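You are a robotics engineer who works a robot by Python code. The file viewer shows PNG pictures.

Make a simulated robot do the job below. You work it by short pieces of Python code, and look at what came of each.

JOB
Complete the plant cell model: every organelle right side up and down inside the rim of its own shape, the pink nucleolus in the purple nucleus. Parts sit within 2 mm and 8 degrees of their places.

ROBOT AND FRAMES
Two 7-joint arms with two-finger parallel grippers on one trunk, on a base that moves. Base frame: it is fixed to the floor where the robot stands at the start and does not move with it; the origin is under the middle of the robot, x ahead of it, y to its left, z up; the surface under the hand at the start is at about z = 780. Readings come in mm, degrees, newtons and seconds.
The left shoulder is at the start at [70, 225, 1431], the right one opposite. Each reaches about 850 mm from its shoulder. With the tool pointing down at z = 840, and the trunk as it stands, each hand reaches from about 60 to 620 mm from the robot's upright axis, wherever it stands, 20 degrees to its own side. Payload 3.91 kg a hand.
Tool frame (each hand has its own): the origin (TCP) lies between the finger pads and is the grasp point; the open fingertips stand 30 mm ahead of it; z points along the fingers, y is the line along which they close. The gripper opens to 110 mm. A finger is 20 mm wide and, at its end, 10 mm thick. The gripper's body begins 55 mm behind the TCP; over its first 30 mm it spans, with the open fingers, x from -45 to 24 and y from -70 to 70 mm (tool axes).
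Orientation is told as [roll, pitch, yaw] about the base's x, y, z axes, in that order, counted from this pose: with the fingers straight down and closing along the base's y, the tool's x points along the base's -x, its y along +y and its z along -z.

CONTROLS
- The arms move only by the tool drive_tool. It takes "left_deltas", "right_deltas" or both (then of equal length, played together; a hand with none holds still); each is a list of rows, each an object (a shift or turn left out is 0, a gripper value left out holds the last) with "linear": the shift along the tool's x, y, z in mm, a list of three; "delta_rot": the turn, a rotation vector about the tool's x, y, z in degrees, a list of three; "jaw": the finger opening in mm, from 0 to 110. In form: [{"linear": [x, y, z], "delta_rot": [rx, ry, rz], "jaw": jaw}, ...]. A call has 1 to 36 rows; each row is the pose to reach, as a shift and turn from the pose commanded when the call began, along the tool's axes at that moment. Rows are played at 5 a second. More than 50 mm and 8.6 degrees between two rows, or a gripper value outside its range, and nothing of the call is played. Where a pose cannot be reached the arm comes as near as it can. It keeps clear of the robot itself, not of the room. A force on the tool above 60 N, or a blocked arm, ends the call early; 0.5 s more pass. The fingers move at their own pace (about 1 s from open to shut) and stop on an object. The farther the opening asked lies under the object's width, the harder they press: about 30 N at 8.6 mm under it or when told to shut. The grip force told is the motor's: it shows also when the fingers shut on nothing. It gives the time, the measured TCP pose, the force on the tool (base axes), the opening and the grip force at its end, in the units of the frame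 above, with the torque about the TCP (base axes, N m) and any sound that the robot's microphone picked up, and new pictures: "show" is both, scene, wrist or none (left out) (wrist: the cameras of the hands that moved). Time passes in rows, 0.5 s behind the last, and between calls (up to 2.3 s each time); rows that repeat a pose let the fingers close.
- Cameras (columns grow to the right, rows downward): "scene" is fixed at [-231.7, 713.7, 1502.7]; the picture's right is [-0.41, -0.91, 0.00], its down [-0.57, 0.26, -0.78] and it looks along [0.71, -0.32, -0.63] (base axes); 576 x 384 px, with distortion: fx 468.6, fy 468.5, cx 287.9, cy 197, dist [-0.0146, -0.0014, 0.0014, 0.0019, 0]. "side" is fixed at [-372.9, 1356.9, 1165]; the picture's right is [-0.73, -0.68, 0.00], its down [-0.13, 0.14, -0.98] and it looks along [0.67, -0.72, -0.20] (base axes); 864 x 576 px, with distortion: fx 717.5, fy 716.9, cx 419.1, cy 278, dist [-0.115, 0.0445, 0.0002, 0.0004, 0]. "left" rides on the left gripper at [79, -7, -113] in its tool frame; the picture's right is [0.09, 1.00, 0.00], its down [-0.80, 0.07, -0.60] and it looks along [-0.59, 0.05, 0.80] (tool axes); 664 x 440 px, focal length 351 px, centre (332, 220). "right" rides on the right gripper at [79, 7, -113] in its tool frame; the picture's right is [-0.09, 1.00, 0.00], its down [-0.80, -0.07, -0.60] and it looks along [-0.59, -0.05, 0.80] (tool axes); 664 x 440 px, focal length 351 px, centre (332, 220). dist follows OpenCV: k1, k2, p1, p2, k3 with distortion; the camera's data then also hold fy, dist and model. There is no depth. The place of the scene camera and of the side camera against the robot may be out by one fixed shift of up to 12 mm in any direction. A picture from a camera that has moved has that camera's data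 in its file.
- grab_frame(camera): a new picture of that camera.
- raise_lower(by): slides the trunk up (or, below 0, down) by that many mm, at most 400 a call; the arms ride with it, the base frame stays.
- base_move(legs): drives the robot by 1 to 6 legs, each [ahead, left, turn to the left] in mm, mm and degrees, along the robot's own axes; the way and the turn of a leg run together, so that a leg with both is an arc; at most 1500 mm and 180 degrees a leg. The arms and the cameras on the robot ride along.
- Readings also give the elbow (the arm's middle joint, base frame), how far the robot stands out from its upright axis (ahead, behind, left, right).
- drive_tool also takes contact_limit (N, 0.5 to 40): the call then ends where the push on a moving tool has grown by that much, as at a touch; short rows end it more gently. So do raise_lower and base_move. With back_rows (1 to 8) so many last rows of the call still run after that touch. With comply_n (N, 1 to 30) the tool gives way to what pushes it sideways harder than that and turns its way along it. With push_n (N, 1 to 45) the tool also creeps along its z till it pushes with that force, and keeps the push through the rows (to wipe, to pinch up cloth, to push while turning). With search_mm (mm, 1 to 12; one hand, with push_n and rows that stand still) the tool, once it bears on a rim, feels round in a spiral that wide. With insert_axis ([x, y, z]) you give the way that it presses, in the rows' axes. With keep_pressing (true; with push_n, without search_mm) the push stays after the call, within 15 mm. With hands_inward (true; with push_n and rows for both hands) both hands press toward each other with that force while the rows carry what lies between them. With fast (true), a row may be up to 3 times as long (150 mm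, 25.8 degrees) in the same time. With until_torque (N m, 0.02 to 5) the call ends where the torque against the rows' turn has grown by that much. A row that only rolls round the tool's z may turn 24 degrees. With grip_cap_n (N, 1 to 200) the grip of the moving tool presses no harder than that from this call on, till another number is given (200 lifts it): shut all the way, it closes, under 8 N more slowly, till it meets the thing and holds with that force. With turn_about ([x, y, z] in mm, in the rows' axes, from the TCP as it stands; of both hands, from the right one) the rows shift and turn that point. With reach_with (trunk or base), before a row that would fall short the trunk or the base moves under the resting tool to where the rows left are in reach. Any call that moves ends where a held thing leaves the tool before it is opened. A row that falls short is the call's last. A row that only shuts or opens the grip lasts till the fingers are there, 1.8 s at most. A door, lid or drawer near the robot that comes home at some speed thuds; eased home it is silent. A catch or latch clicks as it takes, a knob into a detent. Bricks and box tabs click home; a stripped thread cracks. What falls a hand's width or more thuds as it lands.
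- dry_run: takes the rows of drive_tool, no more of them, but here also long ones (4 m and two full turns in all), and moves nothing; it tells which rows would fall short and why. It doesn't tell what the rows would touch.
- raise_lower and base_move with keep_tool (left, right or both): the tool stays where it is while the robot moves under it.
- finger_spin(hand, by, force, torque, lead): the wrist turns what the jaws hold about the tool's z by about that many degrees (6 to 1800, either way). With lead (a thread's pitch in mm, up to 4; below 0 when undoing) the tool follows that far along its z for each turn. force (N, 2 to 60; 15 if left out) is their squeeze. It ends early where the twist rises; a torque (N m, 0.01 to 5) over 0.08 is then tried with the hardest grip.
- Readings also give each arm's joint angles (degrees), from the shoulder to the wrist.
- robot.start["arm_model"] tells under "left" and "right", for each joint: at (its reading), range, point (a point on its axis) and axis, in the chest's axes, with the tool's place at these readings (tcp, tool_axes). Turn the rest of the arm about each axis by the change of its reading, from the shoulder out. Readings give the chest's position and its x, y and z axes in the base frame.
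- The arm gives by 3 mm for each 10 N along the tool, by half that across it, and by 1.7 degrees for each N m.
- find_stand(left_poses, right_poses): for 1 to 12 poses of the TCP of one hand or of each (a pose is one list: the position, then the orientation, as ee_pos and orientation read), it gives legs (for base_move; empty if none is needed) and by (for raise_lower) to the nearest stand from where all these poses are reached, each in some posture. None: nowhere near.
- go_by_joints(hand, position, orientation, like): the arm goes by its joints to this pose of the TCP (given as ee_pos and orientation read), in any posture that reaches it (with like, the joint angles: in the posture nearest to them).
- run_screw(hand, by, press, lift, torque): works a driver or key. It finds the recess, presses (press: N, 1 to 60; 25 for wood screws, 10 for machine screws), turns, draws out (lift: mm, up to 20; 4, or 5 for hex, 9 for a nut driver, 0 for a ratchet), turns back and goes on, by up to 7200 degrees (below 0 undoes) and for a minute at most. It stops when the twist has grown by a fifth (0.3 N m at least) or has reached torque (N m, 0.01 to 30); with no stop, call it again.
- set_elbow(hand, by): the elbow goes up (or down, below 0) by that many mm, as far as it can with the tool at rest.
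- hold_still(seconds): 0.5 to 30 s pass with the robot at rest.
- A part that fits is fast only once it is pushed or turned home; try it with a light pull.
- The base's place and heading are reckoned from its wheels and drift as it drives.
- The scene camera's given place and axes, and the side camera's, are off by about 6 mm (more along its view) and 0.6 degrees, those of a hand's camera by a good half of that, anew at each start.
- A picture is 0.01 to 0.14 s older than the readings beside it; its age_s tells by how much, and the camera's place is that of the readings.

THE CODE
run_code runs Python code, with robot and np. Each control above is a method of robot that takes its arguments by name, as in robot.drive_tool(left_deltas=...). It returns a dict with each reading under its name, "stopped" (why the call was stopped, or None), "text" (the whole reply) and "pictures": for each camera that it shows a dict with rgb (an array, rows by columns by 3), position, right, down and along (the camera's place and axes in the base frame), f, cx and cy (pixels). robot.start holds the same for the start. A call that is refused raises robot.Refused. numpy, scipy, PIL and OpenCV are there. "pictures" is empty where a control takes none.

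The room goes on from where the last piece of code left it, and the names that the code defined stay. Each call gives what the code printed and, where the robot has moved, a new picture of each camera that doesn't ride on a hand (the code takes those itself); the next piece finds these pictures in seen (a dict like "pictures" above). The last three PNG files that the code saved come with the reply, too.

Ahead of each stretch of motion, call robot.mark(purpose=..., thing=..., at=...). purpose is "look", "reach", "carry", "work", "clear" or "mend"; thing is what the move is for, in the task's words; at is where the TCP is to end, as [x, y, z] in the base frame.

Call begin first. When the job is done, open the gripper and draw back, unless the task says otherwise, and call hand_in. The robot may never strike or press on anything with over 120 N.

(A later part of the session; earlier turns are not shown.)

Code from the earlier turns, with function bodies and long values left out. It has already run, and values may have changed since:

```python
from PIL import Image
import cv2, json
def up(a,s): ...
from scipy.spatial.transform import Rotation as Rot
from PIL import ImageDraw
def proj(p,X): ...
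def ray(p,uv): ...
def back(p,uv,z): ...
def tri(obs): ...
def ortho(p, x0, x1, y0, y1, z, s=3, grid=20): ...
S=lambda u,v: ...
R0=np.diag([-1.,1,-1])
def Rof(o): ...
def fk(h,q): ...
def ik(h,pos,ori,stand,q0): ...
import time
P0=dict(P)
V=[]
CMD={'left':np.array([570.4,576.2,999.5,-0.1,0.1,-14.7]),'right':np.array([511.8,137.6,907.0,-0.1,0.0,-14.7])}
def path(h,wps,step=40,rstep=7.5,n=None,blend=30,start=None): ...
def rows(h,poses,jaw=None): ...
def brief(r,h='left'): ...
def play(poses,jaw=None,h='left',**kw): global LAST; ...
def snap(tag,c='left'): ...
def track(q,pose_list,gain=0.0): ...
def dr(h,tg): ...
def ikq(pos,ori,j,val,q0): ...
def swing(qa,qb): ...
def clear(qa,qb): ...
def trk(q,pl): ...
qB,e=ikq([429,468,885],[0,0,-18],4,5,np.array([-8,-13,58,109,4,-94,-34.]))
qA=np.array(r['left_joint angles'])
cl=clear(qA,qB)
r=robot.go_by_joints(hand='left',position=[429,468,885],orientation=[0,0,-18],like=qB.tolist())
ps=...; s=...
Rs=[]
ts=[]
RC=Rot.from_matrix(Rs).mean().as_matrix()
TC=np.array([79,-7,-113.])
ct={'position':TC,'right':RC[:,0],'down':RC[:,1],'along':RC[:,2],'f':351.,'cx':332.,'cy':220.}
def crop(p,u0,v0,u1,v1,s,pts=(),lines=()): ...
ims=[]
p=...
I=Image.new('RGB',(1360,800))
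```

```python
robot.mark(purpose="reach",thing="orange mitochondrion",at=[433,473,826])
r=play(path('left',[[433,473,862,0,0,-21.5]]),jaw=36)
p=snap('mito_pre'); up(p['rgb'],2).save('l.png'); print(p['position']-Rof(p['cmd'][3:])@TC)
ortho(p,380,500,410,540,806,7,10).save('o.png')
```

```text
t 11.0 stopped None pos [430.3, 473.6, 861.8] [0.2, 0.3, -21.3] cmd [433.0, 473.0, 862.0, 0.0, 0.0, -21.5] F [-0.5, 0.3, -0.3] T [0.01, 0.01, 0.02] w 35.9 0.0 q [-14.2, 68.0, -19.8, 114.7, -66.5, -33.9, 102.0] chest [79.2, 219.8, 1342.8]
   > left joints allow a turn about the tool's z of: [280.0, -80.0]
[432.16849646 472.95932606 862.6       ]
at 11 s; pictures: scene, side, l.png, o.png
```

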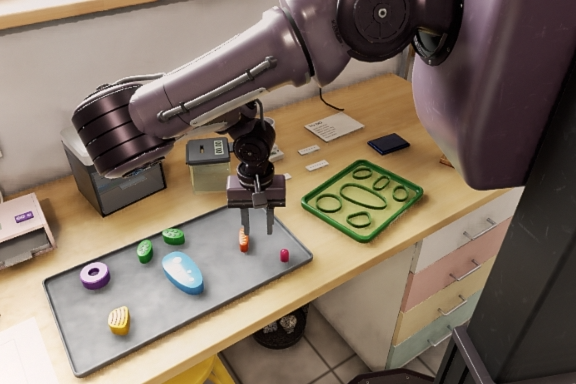

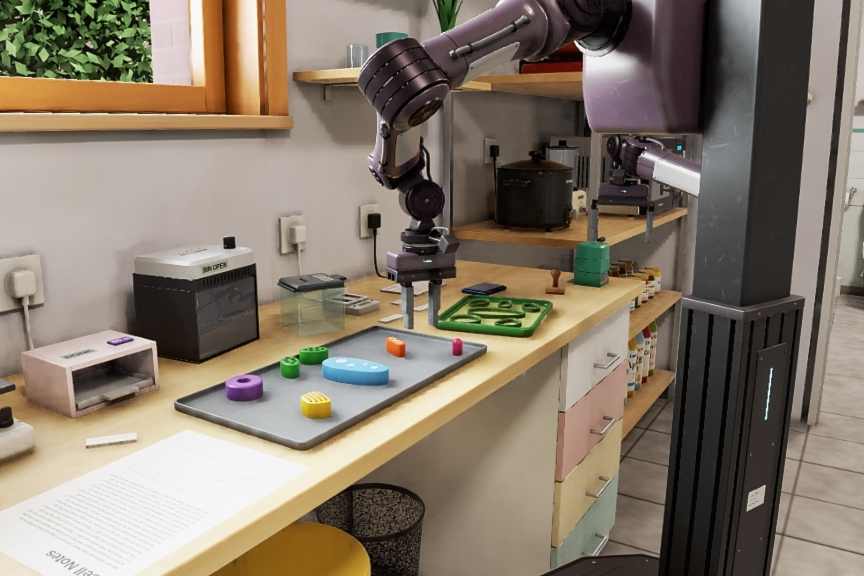

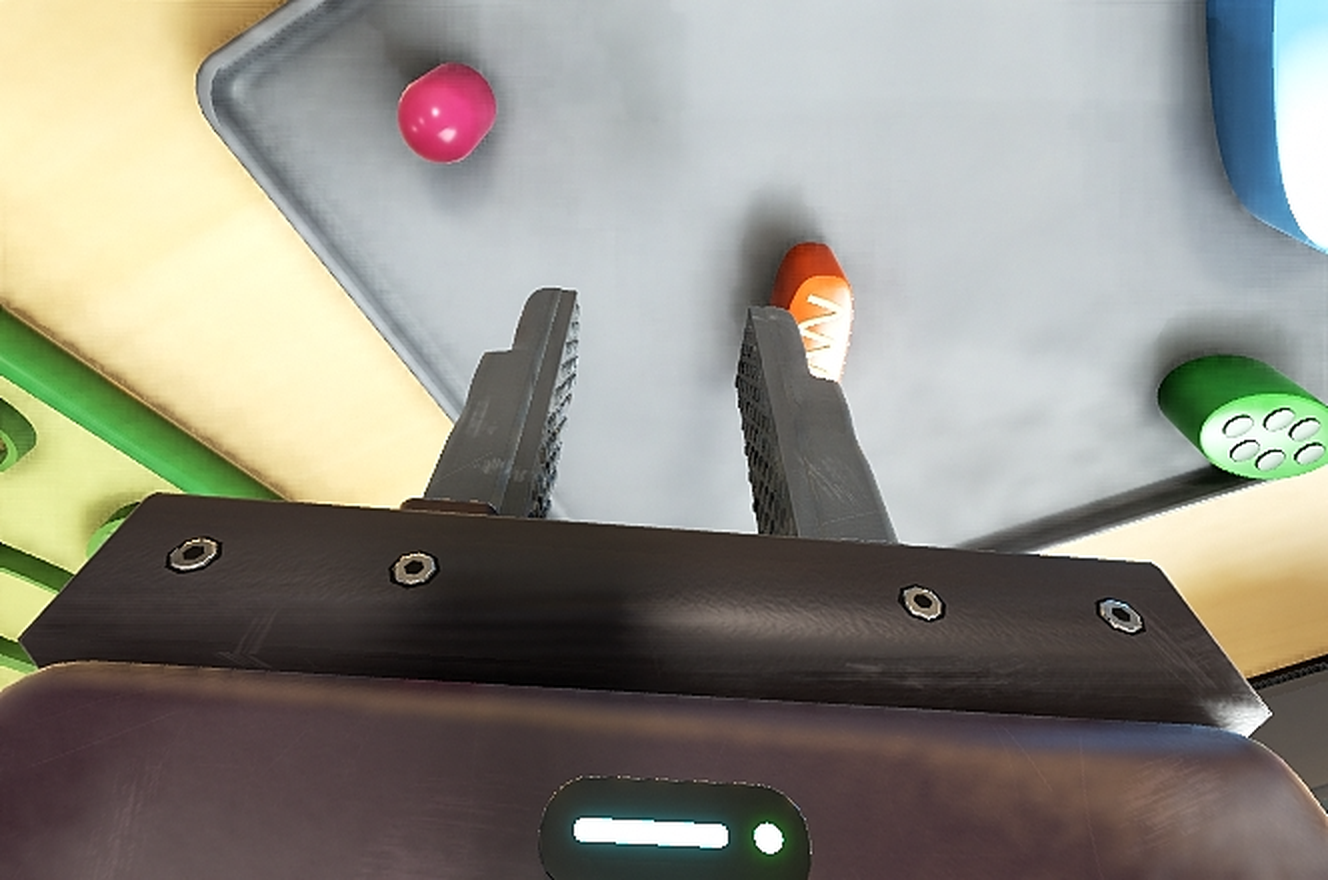

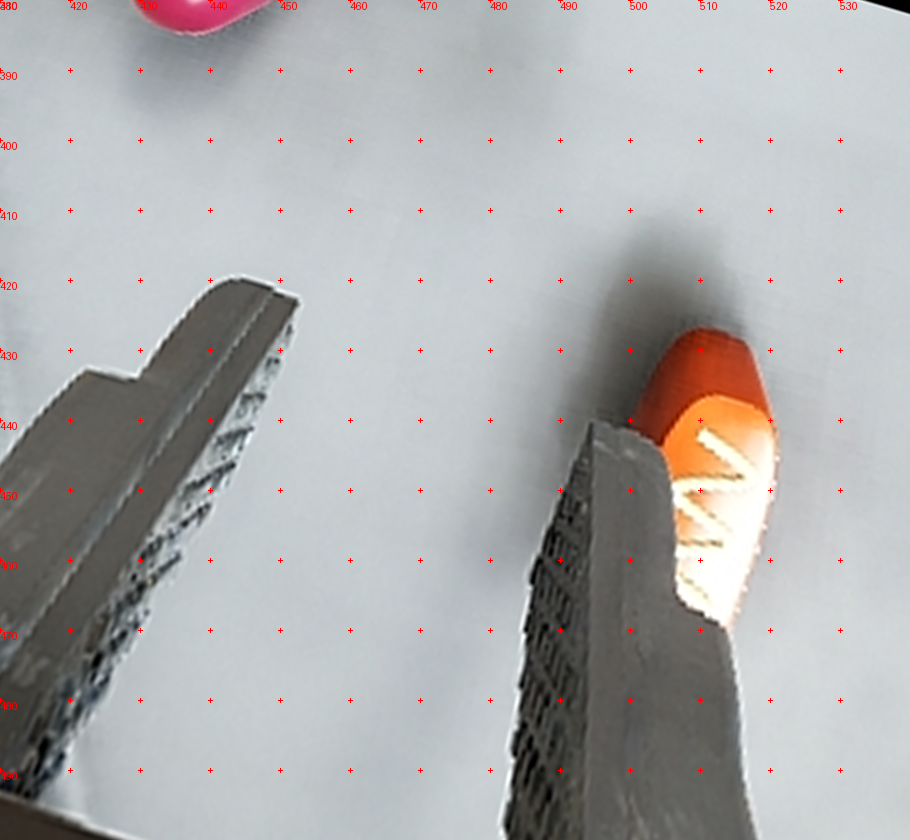

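```python
from scipy.spatial import ConvexHull
from scipy.ndimage import map_coordinates, gaussian_filter
p2=snap('mito_pre2'); print(np.abs(p2['rgb'].astype(int)-V[5]['rgb']).mean()); V.pop()
def pose_of(p):
    # tool pose from the camera's reported place, averaged with the reading
    R=np.stack([p['right'],p['down'],p['along']],1)@RC.T; R=Rot.from_matrix(R).as_matrix()
    t=p['position']-R@TC
    if 'ee' in p:
        t=(t+p['ee'][:3])/2; R=Rot.from_matrix([R,Rof(p['ee'][3:])]).mean().as_matrix()
    return t,R
def cam(p,ext=np.zeros(6),dv=np.zeros(6)):
    if '_t' not in p: p['_t'],p['_R']=pose_of(p)
    t=p['_t']+dv[:3]; R=Rot.from_rotvec(np.radians(dv[3:])).as_matrix()@p['_R']
    Rc=R@Rot.from_rotvec(np.radians(ext[3:])).as_matrix()@RC
    return {'position':t+R@(TC+ext[:3]),'right':Rc[:,0],'down':Rc[:,1],'along':Rc[:,2],'f':351.,'cx':331.5,'cy':219.5,'rgb':p['rgb'],'t':t,'R':R}
P0['left']['ee']=np.array([387.8,470.2,1088.5,-0.1,0.2,0.0]); P0['left']['w']=110
crop(V[4],470,60,650,190,7).save('a.png'); crop(V[5],560,165,664,250,8).save('b.png'); crop(V[5],360,105,450,200,8).save('c.png')
```

```text
6.767140151515152
at 11 s; pictures: a.png, b.png, c.png
```

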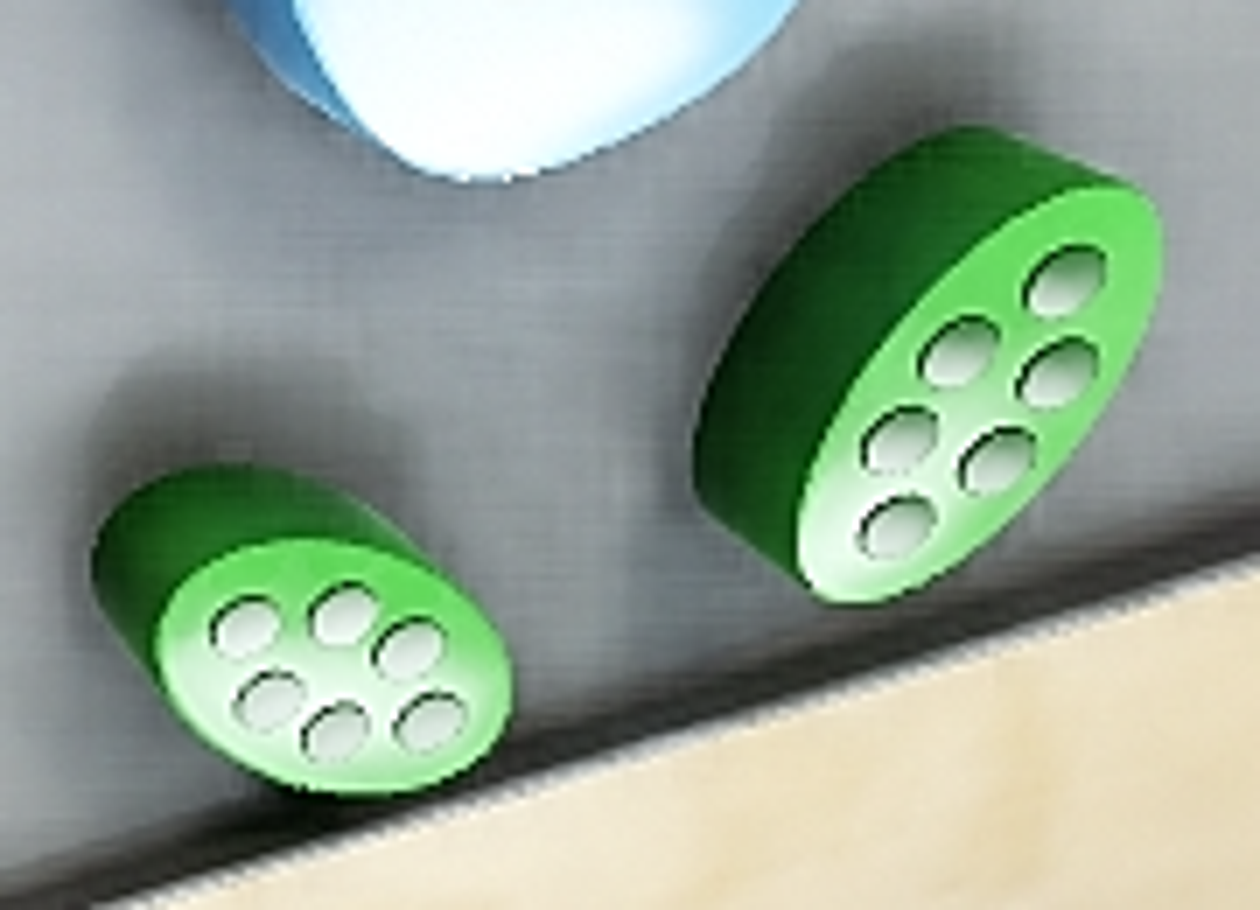

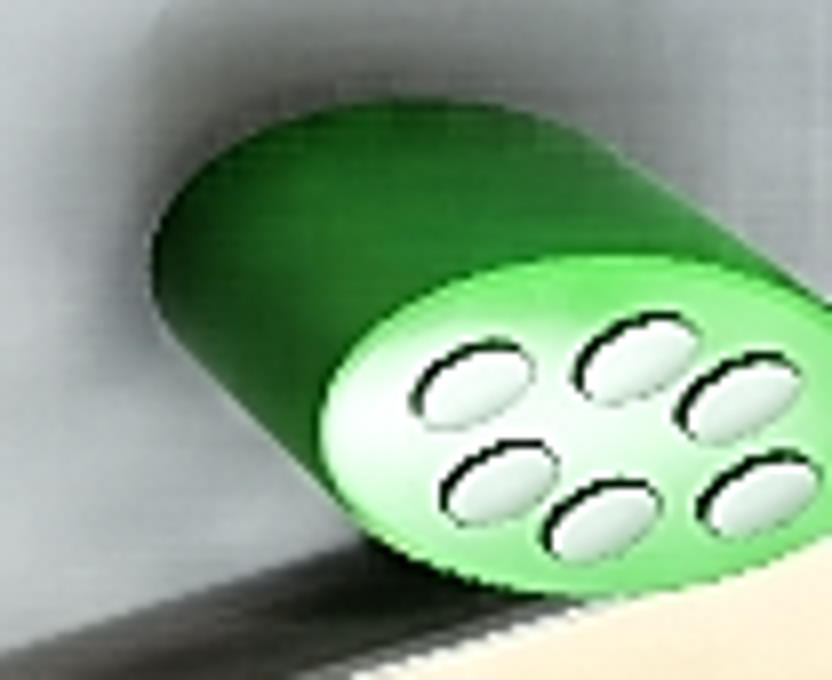

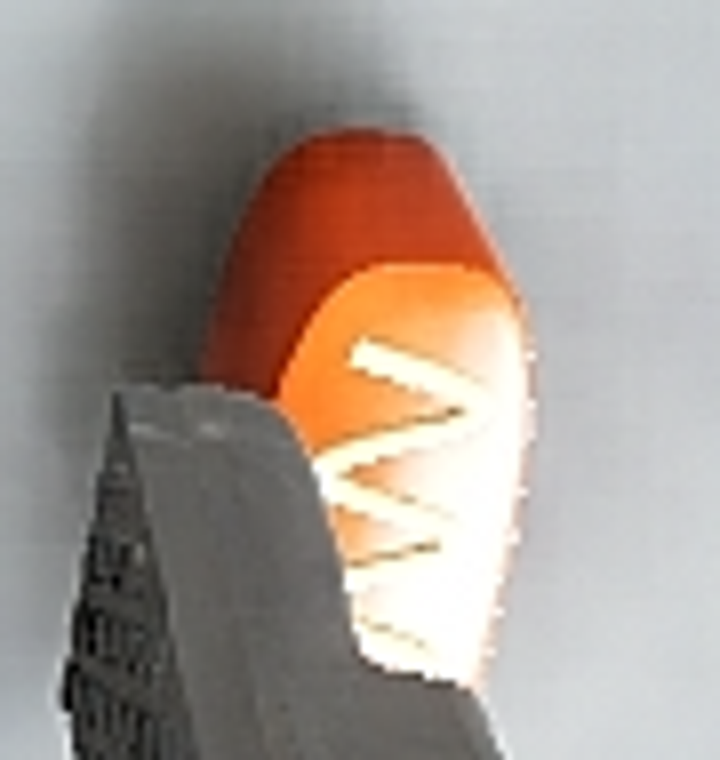

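```python
from scipy.sparse import lil_matrix
PAR={};PRI={}
def setp(k,v,s): PAR[k]=np.array(v,float); PRI[k]=(np.array(v,float),np.array(s,float)*np.ones(len(v)))
setp('ext',[0]*6,[3,3,3,.4,.4,.4])
setp('z',[784,24,784,8],[6,5,6,3])  # tray floor, part height, model floor, rim height
setp('rim',[1.2,4.0],[1,1])
setp('s_mito',[26,9,3,0],[3,3,1,.001]); setp('s_chl',[23,14,2,0],[3,3,.5,.001]); setp('s_vac',[54,28,2.3,.15],[4,4,.5,.2]); setp('s_gol',[17,22,3,.2],[4,4,1,.2]); setp('s_nuc',[26,26,2,0],[3,3,.001,.001])
def outline(s,N=72,off=0.):
    a,b,n,k=s; t=(np.arange(N)+.5)*2*np.pi/N
    def f(t):
        c,sn=np.cos(t),np.sin(t); r=(abs(c)**n+abs(sn)**n)**(-1/n); return np.stack([a*r*c,b*r*sn*(1+k*r*c)],1)
    P_=f(t); d=f(t+1e-3)-f(t-1e-3); nn=np.stack([d[:,1],-d[:,0]],1); nn/=np.linalg.norm(nn,axis=1)[:,None]
    return P_+off*nn,nn
OBJ={}
def addobj(name,shape,kind,pose,sig=(6,6,10)): OBJ[name]=(shape,kind); setp(name,pose,sig)
def rings(name,par,c=None):
    shape,kind=OBJ[name]; ps=par[name]; z=par['z']; th=np.radians(ps[2]); R=np.array([[np.cos(th),-np.sin(th)],[np.sin(th),np.cos(th)]])
    spec={'tray':[(0,z[0]+z[1],0),(0,z[0],1)],'set':[(0,z[2]+z[1],0)],'rim':[(par['rim'][1],z[2]+z[3],0),(par['rim'][1],z[2],1),(par['rim'][0],z[2],-1)]}.get(kind)
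    if kind=='held': spec=[(0,ps[3],0),(0,ps[3]-z[1],1)]
    out=[]
    for off,zz,side in spec:
        P_,nn=outline(par['s_'+shape],off=off); X=np.c_[P_@R.T+ps[:2],np.full(len(P_),zz)]; nn=np.c_[nn@R.T,np.zeros(len(P_))]
        if kind=='held':
            M=c['R']@R0; X=X@M.T+c['t']; nn=nn@M.T
        out.append((X,nn,side))
    return out
def vcam(p,par=None):
    par=PAR if par is None else par
    return cam(p,par['ext'],par['v_'+p['tag']])
def gmask(p):
    m=np.zeros((440,664),np.uint8); w=p['w']
    for s in(-1,1):
        for y1,z1 in[(12,30),(20,11)]:
            q=proj(ct,[[x,s*y,z] for x in(-10,11) for y in(w/2+.5,w/2+y1) for z in(-55,z1)])+[-2.7,-4.5]
            cv2.fillConvexPoly(m,cv2.convexHull(q.astype(np.int32)),1)
    cv2.fillPoly(m,[np.array([(0,310),(76,243),(582,278),(640,356),(640,440),(0,440)])],1)
    return cv2.dilate(m,np.ones((5,5),np.uint8))
def solid(name,c):
    shape,kind=OBJ[name]; r=rings(name,PAR,c); X=r[0][0]; X=np.r_[X,X-[0,0,PAR['z'][1]-(PAR['z'][3] if kind=='set' else 0)]]
    m=np.zeros((440,664),np.uint8)
    if ((X-c['position'])@c['along']).min()>20: cv2.fillConvexPoly(m,cv2.convexHull(proj(c,X).round().astype(np.int32)),1)
    return cv2.dilate(m,np.ones((7,7),np.uint8))
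VIEWS={};EDG={}
def addview(p,objs,sig=(.7,.7,.7,.1,.1,.1)):
    VIEWS[p['tag']]=(p,list(objs)); setp('v_'+p['tag'],[0]*6,sig)
def measure(tag,rad):
    p,objs=VIEWS[tag]; c=vcam(p); im=gaussian_filter(p['rgb'].astype(float),(.6,.6,0)); gm=gmask(p); E=[]
    sol={o:solid(o,c) for o in objs if OBJ[o][1]!='rim'}
    ss=np.arange(-rad-1,rad+1.01,.25)
    for o in objs:
        m=gm.copy()
        for o2 in sol:
            if o2!=o and (OBJ[o2][1]=='held' or OBJ[o][1]=='rim'): m|=sol[o2]
        if 'extra' in p: m|=p['extra']
        for k,(X,nn,side) in enumerate(rings(o,PAR,c)):
            v=c['position']-X; ok=(-v@c['along'])>30
            uv=proj(c,X); tg=np.roll(uv,-1,0)-np.roll(uv,1,0); n2=np.stack([tg[:,1],-tg[:,0]],1); n2/=np.linalg.norm(n2,axis=1)[:,None]
            face=(v*nn).sum(1)/v[:,2]
            if side: ok&=side*face>(.28 if OBJ[o][1]=='rim' else .13)
            ok&=(uv[:,0]>rad+2)&(uv[:,0]<661-rad)&(uv[:,1]>rad+2)&(uv[:,1]<430)
            idx=[];tp=[]
            for i in np.where(ok)[0]:
                q=uv[i]+ss[:,None]*n2[i]; qi=np.clip(q.round().astype(int),0,[663,439])
                if m[qi[4:-4,1],qi[4:-4,0]].any(): continue
                pr=np.stack([map_coordinates(im[...,ch],[q[:,1],q[:,0]],order=1) for ch in range(3)],1)
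                dg=pr[4:]-pr[:-4]; g=np.linalg.norm(dg,axis=1)
                if OBJ[o][1]=='rim':
                    out_=np.sign((proj(c,X[i]+nn[i])-uv[i])@n2[i]); want=1
                    if k==0 and face[i]>0.12: want=-1
                    elif k==0 and face[i]>-0.03: continue
                    if k==2: want=-1
                    g=g*(np.sign(dg.sum(1))*out_==want)
                j=g.argmax()
                if g[j]<12 or j==0 or j==len(g)-1: continue
                lo,hi=max(j-3,0),min(j+4,len(g)); w=np.maximum(g[lo:hi]-.6*g[j],0); s0=(w*ss[2:-2][lo:hi]).sum()/w.sum()
                idx.append(i); tp.append(uv[i]+s0*n2[i])
            if len(idx)>2: E.append((o,k,np.array(idx),np.array(tp),n2[idx]))
    EDG[tag]=E
def vres(tag,par):
    p,objs=VIEWS[tag]; c=vcam(p,par); rr={}; out=[np.zeros(0)]
    for o,k,idx,tp,n2 in EDG[tag]:
        if o not in rr: rr[o]=rings(o,par,c)
        out.append(((proj(c,rr[o][k][0][idx])-tp)*n2).sum(1))
    return np.concatenate(out)
FING=[(110,-1,(201.5,138.2)),(110,1,(457,160.3)),(45,-1,(277.6,144.6)),(45,1,(385,153.6))]
setp('fing',[10,1.1,30],[1,1,.7])
def fres(par):
    e=par['ext']; Rc=Rot.from_rotvec(np.radians(e[3:])).as_matrix()@RC; f=par['fing']
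    c={'position':TC+e[:3],'right':Rc[:,0],'down':Rc[:,1],'along':Rc[:,2],'f':351.,'cx':331.5,'cy':219.5}
    return np.concatenate([proj(c,[f[0],s*(w/2+f[1]),f[2]])-uv for w,s,uv in FING])/.4
def solve(tags,free=None,rads=(6,3,2),verbose=True):
    if free is None:
        free=['ext','z','rim','fing']+['v_'+t for t in tags]
        for t in tags:
            for o in VIEWS[t][1]: free+= [o,'s_'+OBJ[o][0]]
    free=list(dict.fromkeys(free)); off=np.cumsum([0]+[len(PAR[k]) for k in free]); n=off[-1]
    for rad in rads:
        for t in tags: measure(t,rad)
        for it in range(4):
            H=np.zeros((n,n)); g=np.zeros(n)
            blocks=[(lambda par,t=t:vres(t,par),{'ext','z','rim','v_'+t}|set(VIEWS[t][1])|{'s_'+OBJ[o][0] for o in VIEWS[t][1]},True) for t in tags]+[(fres,{'ext','fing'},False)]
            for fn,deps,rob in blocks:
                r0=fn(PAR); J=np.zeros((len(r0),n))
                for k,o in zip(free,off):
                    if k in deps:
                        for i in range(len(PAR[k])):
                            PAR[k][i]+=1e-4; J[:,o+i]=(fn(PAR)-r0)/1e-4; PAR[k][i]-=1e-4
                w=1/(1+(r0/(.3*rad))**2)/1.0**2 if rob else np.ones(len(r0))
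                H+=J.T@(J*w[:,None]); g+=J.T@(w*r0)
            for k,o in zip(free,off):
                m,s=PRI[k]; i=np.arange(o,o+len(m)); H[i,i]+=1/s**2; g[i]+=(PAR[k]-m)/s**2
            d=-np.linalg.solve(H,g)
            for k,o in zip(free,off): PAR[k]+=d[o:o+len(PAR[k])]
    sd=np.sqrt(np.diag(np.linalg.inv(H)))
    if verbose:
        for k,o in zip(free,off):
            if verbose is True or k in verbose: print(k,PAR[k].round(2).tolist(),'+-',sd[o:o+len(PAR[k])].round(2).tolist())
        print({t:(len(vres(t,PAR)),round(float(np.median(abs(vres(t,PAR)))),2)) for t in tags[-6:]})
def show(tag,box=(0,0,664,300),s=2):
    p,objs=VIEWS[tag]; c=vcam(p); L=[]
    for o in objs:
        for X,nn,side in rings(o,PAR,c):
            if ((X-c['position'])@c['along']).min()>20:
                uv=proj(c,X); L.append((np.r_[uv,uv[:1]],(0,0,255) if side==0 else (0,200,255)))
    return crop(p,*box,s,np.concatenate([e[3] for e in EDG[tag]]),L)
P0['left']['tag']='start'
addobj('mito0','mito','tray',[432,472,-21]); addobj('mito','mito','tray',[461,507,-13]); addobj('chl1','chl','tray',[524,634,52]); addobj('chl2','chl','tray',[505,700,-22]); addobj('vac','vac','tray',[415,640,14]); addobj('gol','gol','tray',[348,775,-90]); addobj('nuc','nuc','tray',[480,798,0],(6,6,.01))
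addview(V[4],['mito0','chl1','chl2','vac']); addview(V[5],['mito','chl1','vac']); addview(P0['left'],['mito0','chl1','chl2','vac','gol','nuc'],(5,5,1,.15,.15,.5)); PAR['v_start'][:2]=[2,3]
t=time.time(); solve(['start','mito_far','mito_pre'],rads=(8,5,3,2)); print(time.time()-t)
show('start').save('a.png'); show('mito_far').save('b.png'); show('mito_pre').save('c.png')
```

```text
ext [-1.94, 1.02, 1.38, 0.07, -0.19, -0.18] +- [1.05, 0.64, 0.98, 0.2, 0.21, 0.14]
z [784.73, 22.23, 784.0, 8.0] +- [1.87, 0.21, 6.0, 3.0]
rim [1.2, 4.0] +- [1.0, 1.0]
fing [10.23, 1.11, 29.94] +- [0.88, 0.22, 0.68]
v_start [0.44, 4.58, -0.14, -0.02, -0.04, 0.08] +- [1.13, 1.16, 0.86, 0.13, 0.14, 0.13]
v_mito_far [0.11, -0.4, 0.01, -0.02, 0.01, 0.0] +- [0.57, 0.56, 0.55, 0.09, 0.09, 0.09]
v_mito_pre [-0.18, 0.17, 0.04, 0.02, -0.0, 0.0] +- [0.57, 0.57, 0.63, 0.09, 0.09, 0.09]
mito0 [435.23, 474.09, -18.35] +- [1.15, 0.69, 0.75]
s_mito [21.58, 9.24, 2.98, 0.0] +- [0.22, 0.14, 0.18, 0.0]
chl1 [525.63, 635.05, 52.76] +- [1.46, 1.09, 0.6]
s_chl [23.73, 14.19, 1.98, -0.0] +- [0.21, 0.14, 0.04, 0.0]
chl2 [506.05, 700.04, -22.32] +- [1.41, 1.41, 0.75]
vac [415.34, 640.85, 17.18] +- [1.13, 1.03, 0.36]
s_vac [55.96, 26.87, 2.49, 0.16] +- [0.37, 0.21, 0.05, 0.01]
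gol [349.41, 773.7, -103.12] +- [1.25, 1.75, 0.93]
s_gol [13.59, 22.13, 2.29, 0.38] +- [0.37, 0.51, 0.18, 0.07]
nuc [479.99, 803.16, -0.0] +- [1.46, 2.03, 0.01]
s_nuc [26.59, 26.66, 2.0, 0.0] +- [0.33, 0.35, 0.0, 0.0]
mito [458.27, 508.93, -19.13] +- [1.16, 0.77, 2.44]
{'start': (488, 0.21), 'mito_far': (320, 0.15), 'mito_pre': (157, 0.2)}
1.8717396259307861
at 11 s; pictures: a.png, b.png, c.png
```

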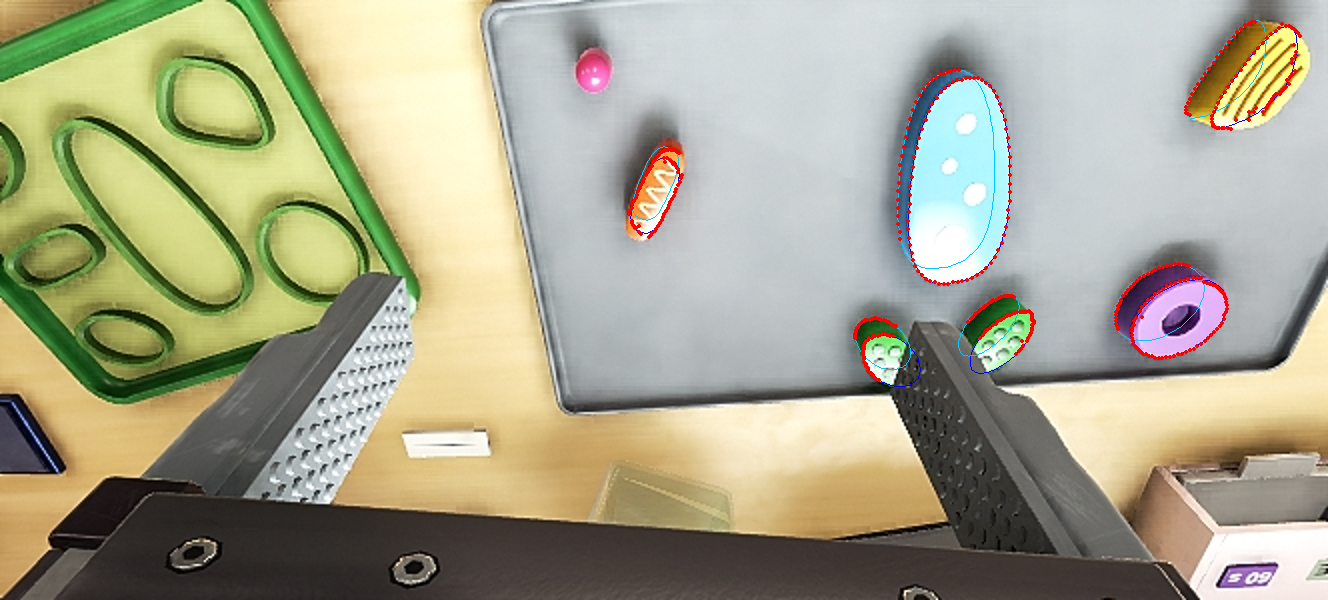

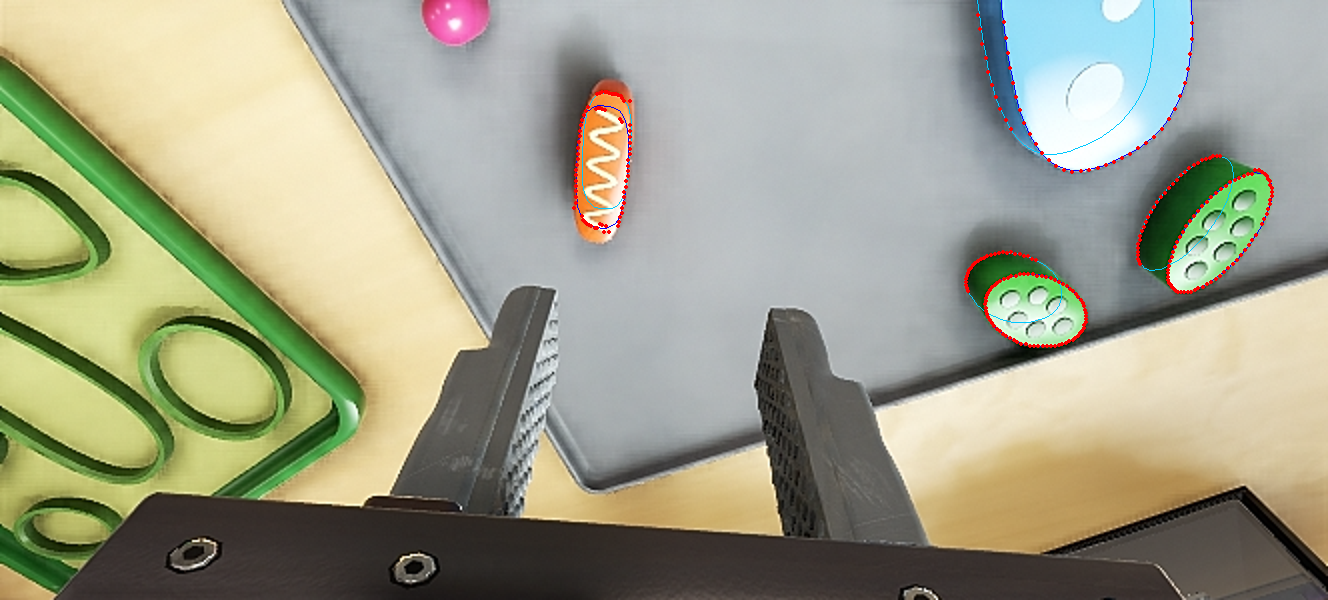

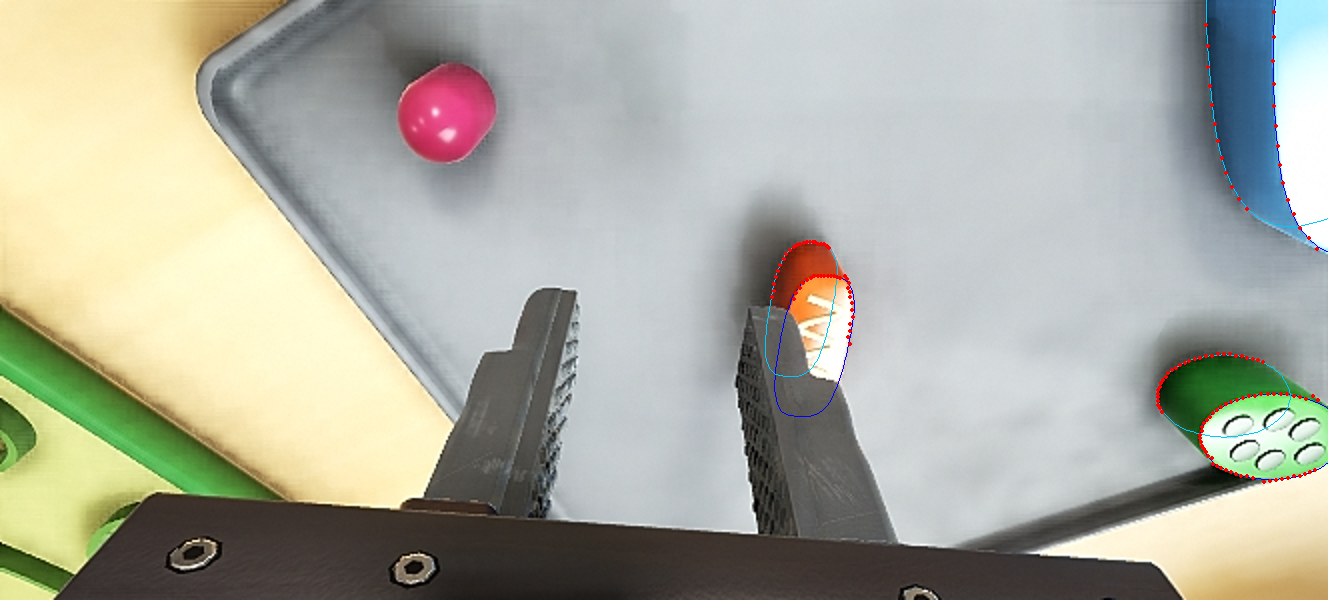

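```python
PAR['s_mito'][:]=[26.5,9.3,3,0]; PAR['mito0'][:]=[435.2,474,-20]; PAR['mito'][:]=[463,507.8,-17]
PAR['s_gol'][:]=[16.5,22.1,2.8,.25]; PAR['gol'][:]=[350,776.5,-103]
for o,s,ps in [('Rgol','gol',[412,238,0]),('Rnuc','nuc',[499,274,0]),('Rvac','vac',[488,186,24]),('RchlB','chl',[569,139,-85]),('RchlA','chl',[461,96,-42]),('Rmito','mito',[516,115,-64])]: addobj(o,s,'rim',ps,(6,6,.01 if s=='nuc' else 10))
solve(['start','mito_far','mito_pre'],rads=(2.5,2,2),verbose=False)
VIEWS['start'][1].extend(['Rgol','Rnuc','Rvac','RchlB','Rmito']); VIEWS['mito_far'][1].extend(['Rgol','Rnuc','Rvac','RchlB'])
solve(['start','mito_far','mito_pre'],free=['Rgol','Rnuc','Rvac','RchlB','Rmito'],rads=(4,3),verbose=False)
solve(['start','mito_far','mito_pre'],rads=(2.5,2,2))
show('start',(0,10,230,200),5).save('a.png'); show('mito_far',(0,30,340,290),4).save('b.png'); show('mito_pre',(360,105,450,220),7).save('c.png')
```

```text
ext [-2.29, 0.61, 1.42, -0.05, -0.1, -0.25] +- [0.99, 0.53, 0.96, 0.16, 0.17, 0.13]
z [785.08, 22.19, 787.16, 8.71] +- [1.68, 0.2, 1.84, 0.18]
rim [1.11, 4.04] +- [0.22, 0.17]
fing [10.14, 1.09, 29.98] +- [0.85, 0.22, 0.68]
v_start [1.58, 3.87, -0.36, -0.0, -0.04, 0.29] +- [0.97, 0.92, 0.74, 0.1, 0.12, 0.09]
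v_mito_far [0.15, -0.46, 0.09, -0.02, 0.03, -0.0] +- [0.55, 0.54, 0.51, 0.08, 0.09, 0.08]
v_mito_pre [-0.15, 0.31, 0.03, 0.02, -0.02, 0.02] +- [0.56, 0.55, 0.61, 0.09, 0.09, 0.09]
mito0 [435.8, 474.12, -20.49] +- [0.99, 0.63, 0.42]
s_mito [26.7, 9.13, 3.15, 0.0] +- [0.17, 0.13, 0.15, 0.0]
chl1 [525.42, 635.29, 52.87] +- [1.27, 1.0, 0.59]
s_chl [23.75, 14.2, 1.98, 0.0] +- [0.18, 0.13, 0.04, 0.0]
chl2 [505.79, 700.34, -22.37] +- [1.27, 1.28, 0.72]
vac [415.29, 640.84, 17.58] +- [1.05, 0.97, 0.31]
s_vac [55.85, 26.79, 2.51, 0.16] +- [0.3, 0.18, 0.04, 0.01]
gol [349.64, 777.07, -102.97] +- [1.21, 1.6, 0.98]
s_gol [16.61, 21.8, 3.48, 0.25] +- [0.19, 0.19, 0.17, 0.01]
nuc [479.05, 803.49, 0.0] +- [1.35, 1.79, 0.01]
s_nuc [27.11, 26.86, 2.0, 0.0] +- [0.22, 0.2, 0.0, 0.0]
Rgol [414.09, 235.35, -1.43] +- [1.18, 1.31, 0.99]
Rnuc [496.01, 272.24, -0.0] +- [1.25, 1.18, 0.01]
Rvac [484.66, 184.4, 30.33] +- [1.35, 1.57, 0.41]
RchlB [565.87, 138.0, -87.38] +- [1.61, 1.9, 1.26]
Rmito [511.99, 114.99, -64.61] +- [1.5, 1.98, 0.91]
mito [462.97, 507.32, -18.94] +- [1.05, 0.81, 2.07]
{'start': (1006, 0.17), 'mito_far': (645, 0.15), 'mito_pre': (152, 0.16)}
at 11 s; pictures: a.png, b.png, c.png
```

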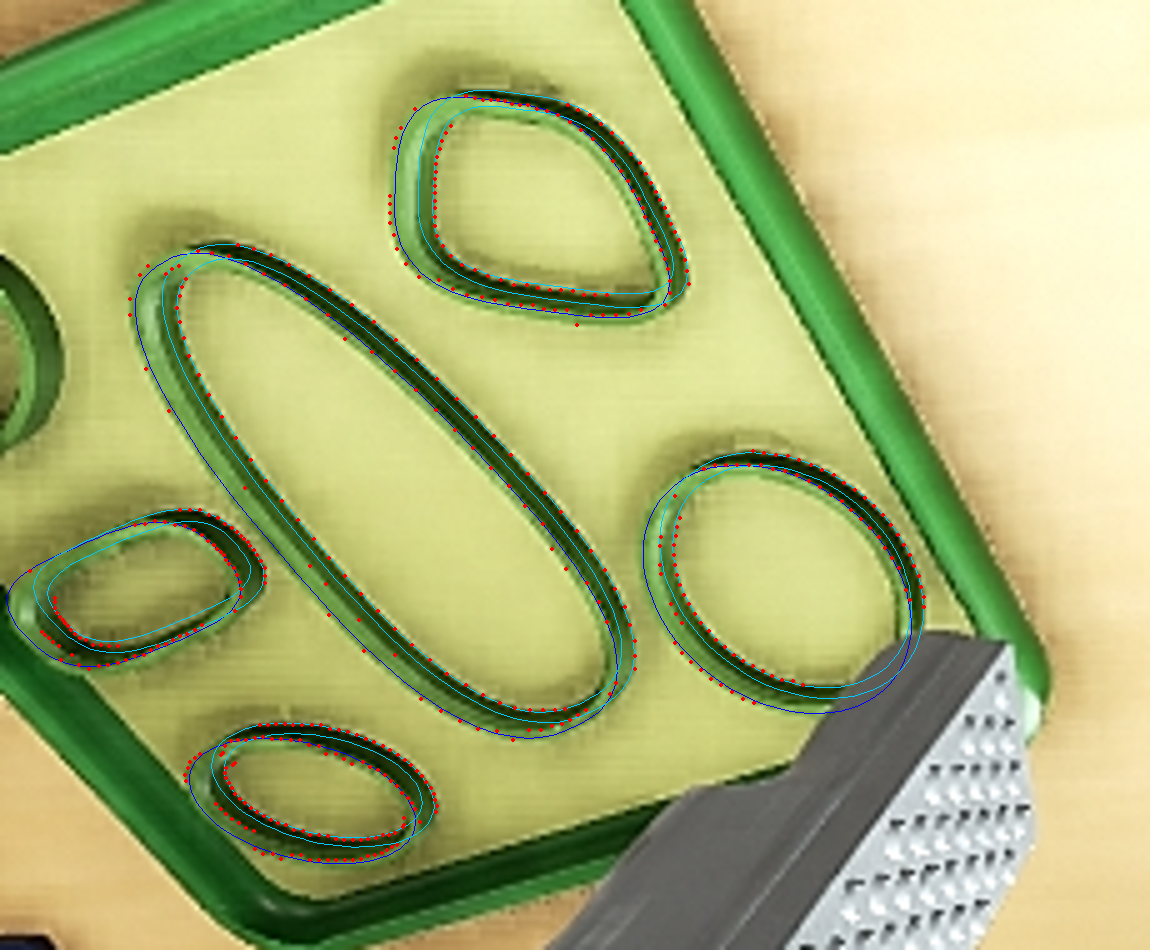

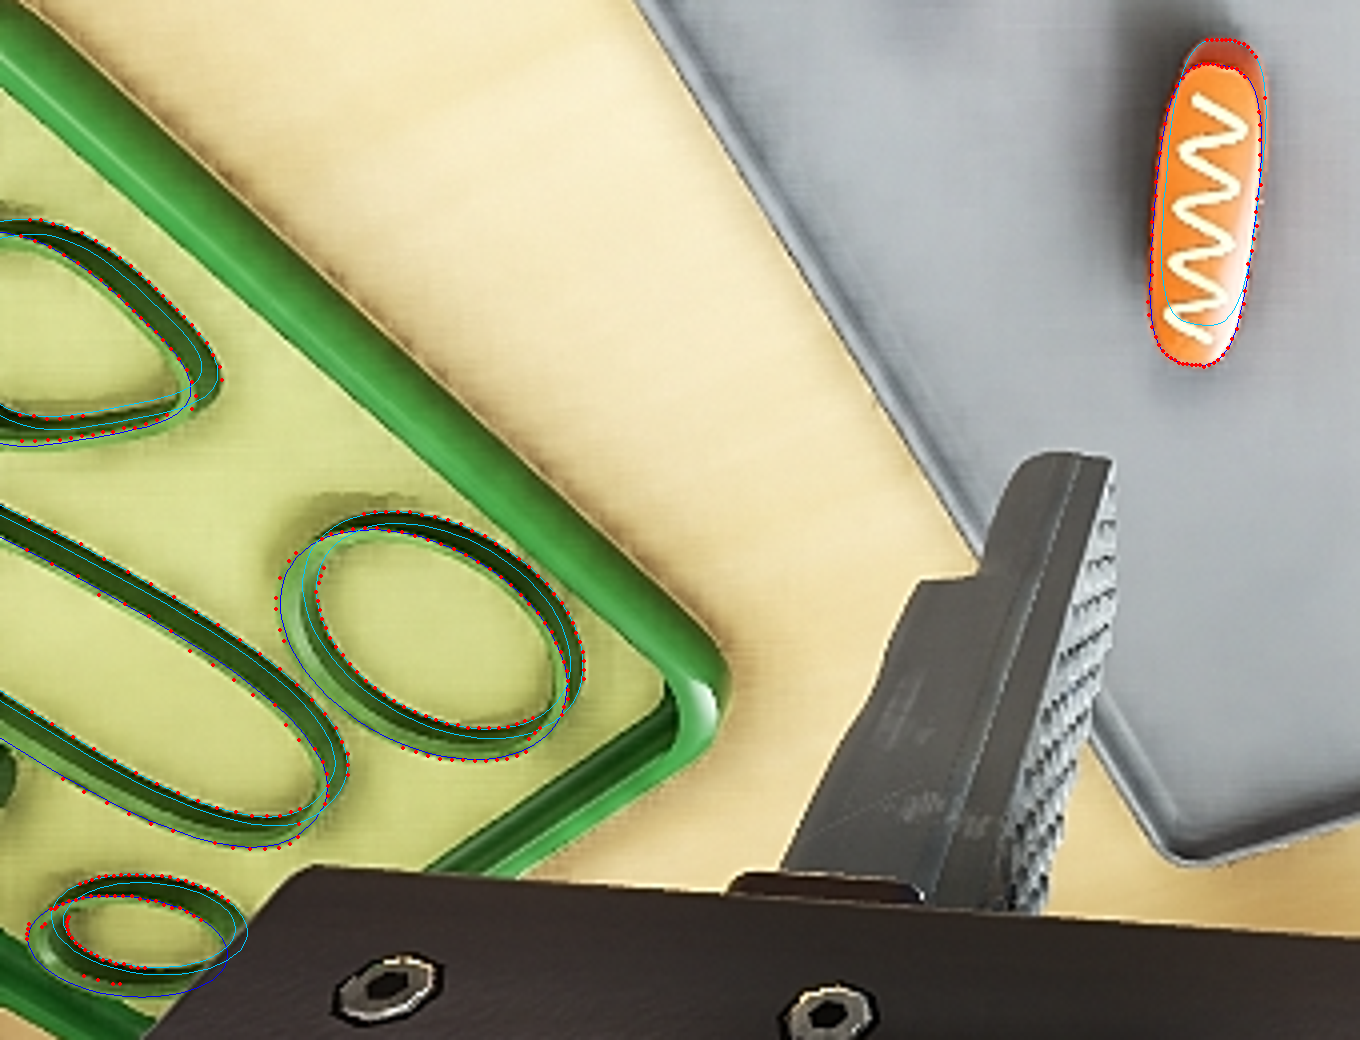

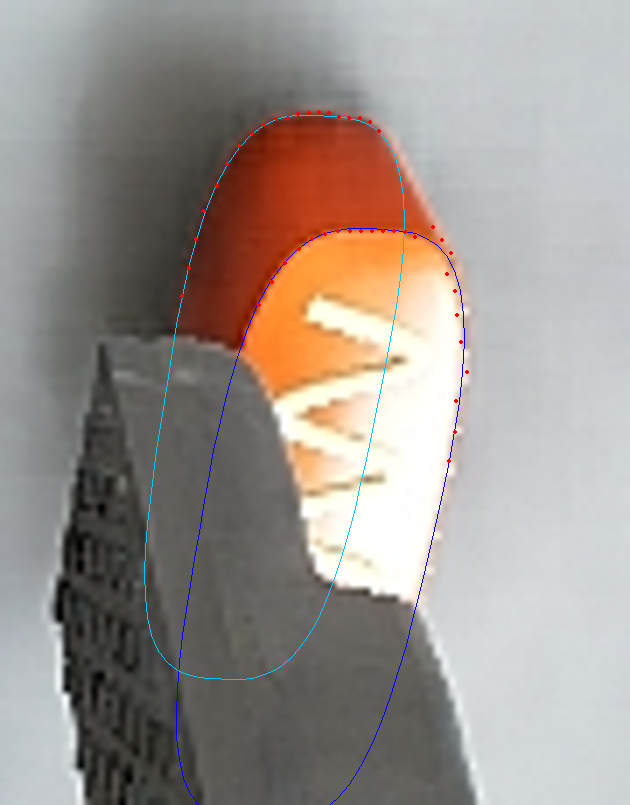

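```python
def est(tag):
    c=vcam(VIEWS[tag][0]); e=Rot.from_matrix(c['R']@R0).as_euler('xyz',degrees=True); cy=VIEWS[tag][0]['cmd'][5]; e[2]=cy+(e[2]-cy+180)%360-180
    return np.r_[c['t'],e]
def bias(tag): return est(tag)-VIEWS[tag][0]['cmd']
print(bias('mito_far').round(2),bias('mito_pre').round(2))
tg=np.array([463,507.3,848,0,0,-19.5])-bias('mito_pre')
robot.mark(purpose="reach",thing="orange mitochondrion",at=[463,507,827])
r=play(path('left',[tg],step=25))
p=snap('mito_pre2'); addview(p,['mito','chl1','vac'])
solve(['mito_pre2'],free=['mito','v_mito_pre2'],rads=(3,2),verbose=False)
solve(list(VIEWS),rads=(2,2),verbose=['ext','z','mito','v_mito_pre2','s_mito']); print(est('mito_pre2').round(2),bias('mito_pre2').round(2))
show('mito_pre2').save('a.png')
```

```text
[-1.97  0.24 -0.38 -0.13  0.03  0.17] [-2.06  0.93  0.07  0.24  0.27  0.14]
t 12.4 stopped None pos [462.0, 506.5, 847.5] [-0.6, 0.0, -19.8] cmd [465.1, 506.4, 847.9, -0.2, -0.3, -19.6] F [-0.7, 0.2, 0.1] T [0.0, -0.02, -0.03] w 35.9 0.1 q [-13.0, 68.2, -18.8, 106.2, -63.8, -28.8, 95.2] chest [79.3, 219.8, 1342.7]
   > left joints allow a turn about the tool's z of: [270.0, -90.0]
ext [-2.59, 0.7, 1.33, -0.02, -0.0, -0.24] +- [0.97, 0.49, 0.95, 0.15, 0.16, 0.13]
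z [785.24, 22.2, 787.22, 8.73] +- [1.54, 0.18, 1.73, 0.17]
v_mito_pre2 [0.38, 0.31, 0.08, 0.02, -0.01, 0.01] +- [0.48, 0.47, 0.53, 0.09, 0.09, 0.08]
s_mito [26.67, 9.12, 3.14, 0.0] +- [0.17, 0.14, 0.17, 0.0]
mito [460.6, 504.56, -14.67] +- [1.21, 2.55, 8.16]
{'mito_far': (653, 0.12), 'mito_pre': (118, 0.19), 'start': (1013, 0.14), 'mito_pre2': (124, 0.23)}
[ 4.6255e+02  5.0662e+02  8.4817e+02 -5.3000e-01  2.0000e-02 -1.9830e+01] [-2.51  0.24  0.24 -0.28  0.29 -0.19]
at 12 s; pictures: scene, side, a.png
```

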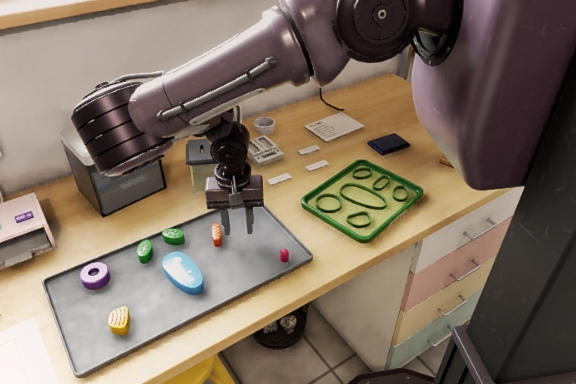

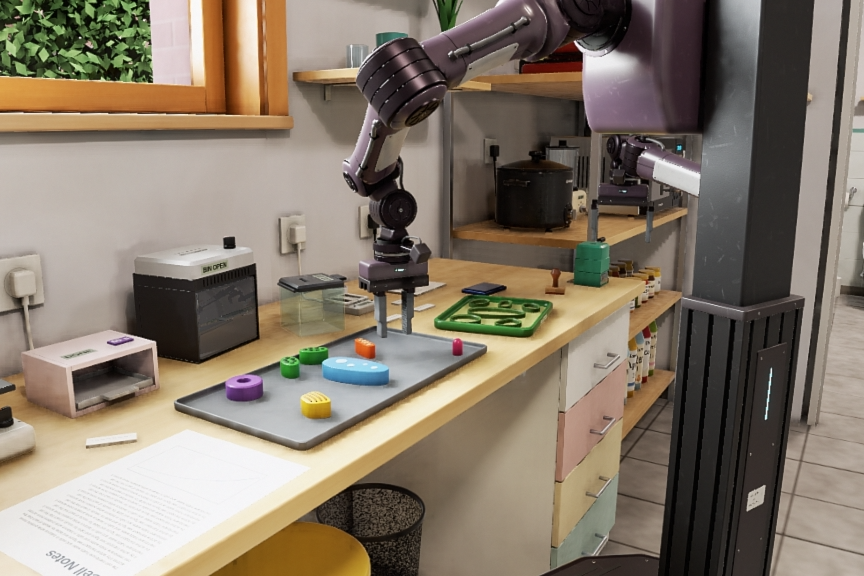

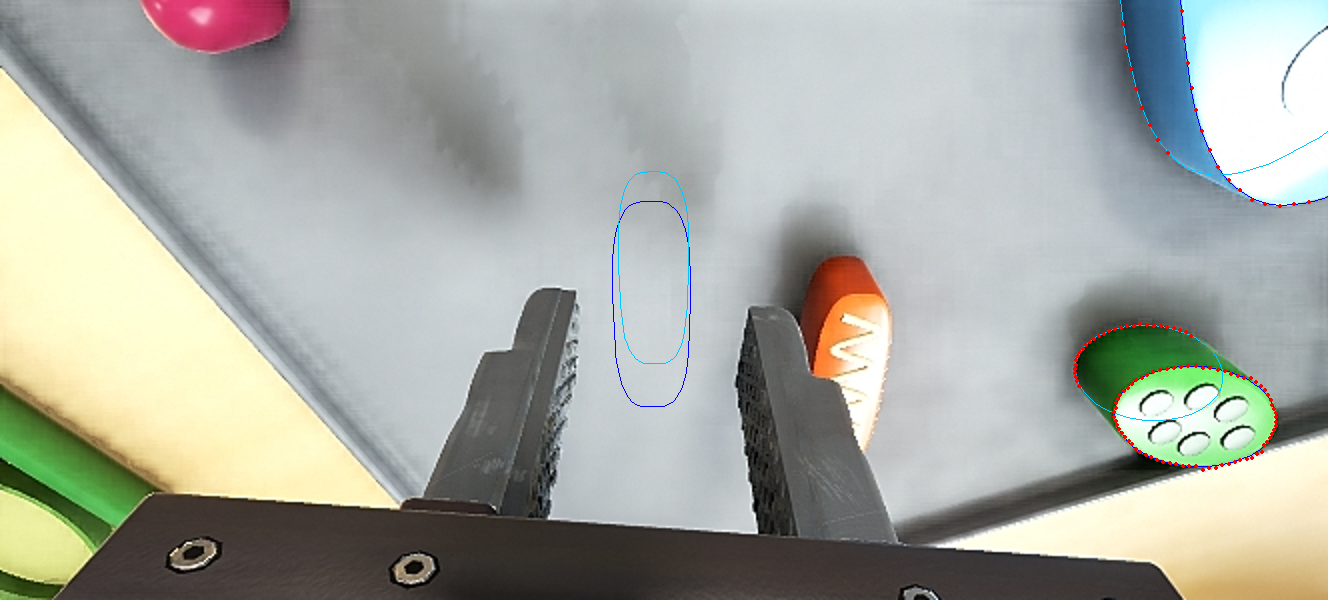

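```python
def orange(p):
    a=p['rgb'].astype(int); m=(a[...,0]>120)&(a[...,0]-a[...,1]>70)&(a[...,1]-a[...,2]>12); m[:40]=0
    v,u=np.nonzero(m); return len(u),u.mean().round(1),v.mean().round(1),v.min()
print(orange(V[-1]))
q=robot.grab_frame(camera='left')['pictures']['left']; print(orange(q))
r=robot.hold_still(seconds=1.0); LAST=r; brief(r)
p=snap('mito_pre3'); print(orange(p)); up(p['rgb'][:300],2).save('a.png')
```

```text
(1026, np.float64(420.4), np.float64(153.5), np.int64(129))
(1032, np.float64(420.6), np.float64(153.9), np.int64(129))
t 13.4 stopped None pos [461.7, 506.8, 847.6] [-0.5, 0.0, -19.8] cmd [465.1, 506.4, 847.9, -0.2, -0.3, -19.6] F [0.4, 0.0, -0.4] T [0.01, 0.01, 0.0] w 35.9 0.1 q [-13.1, 68.3, -18.7, 106.3, -63.7, -28.8, 95.2] chest [79.3, 219.8, 1342.7]
   > left_mean force: [-0.03, -0.03, -0.21]
   > right_mean force: [0.03, -0.06, -0.08]
(1024, np.float64(419.6), np.float64(153.8), np.int64(130))
at 13 s; pictures: scene, side, a.png
```

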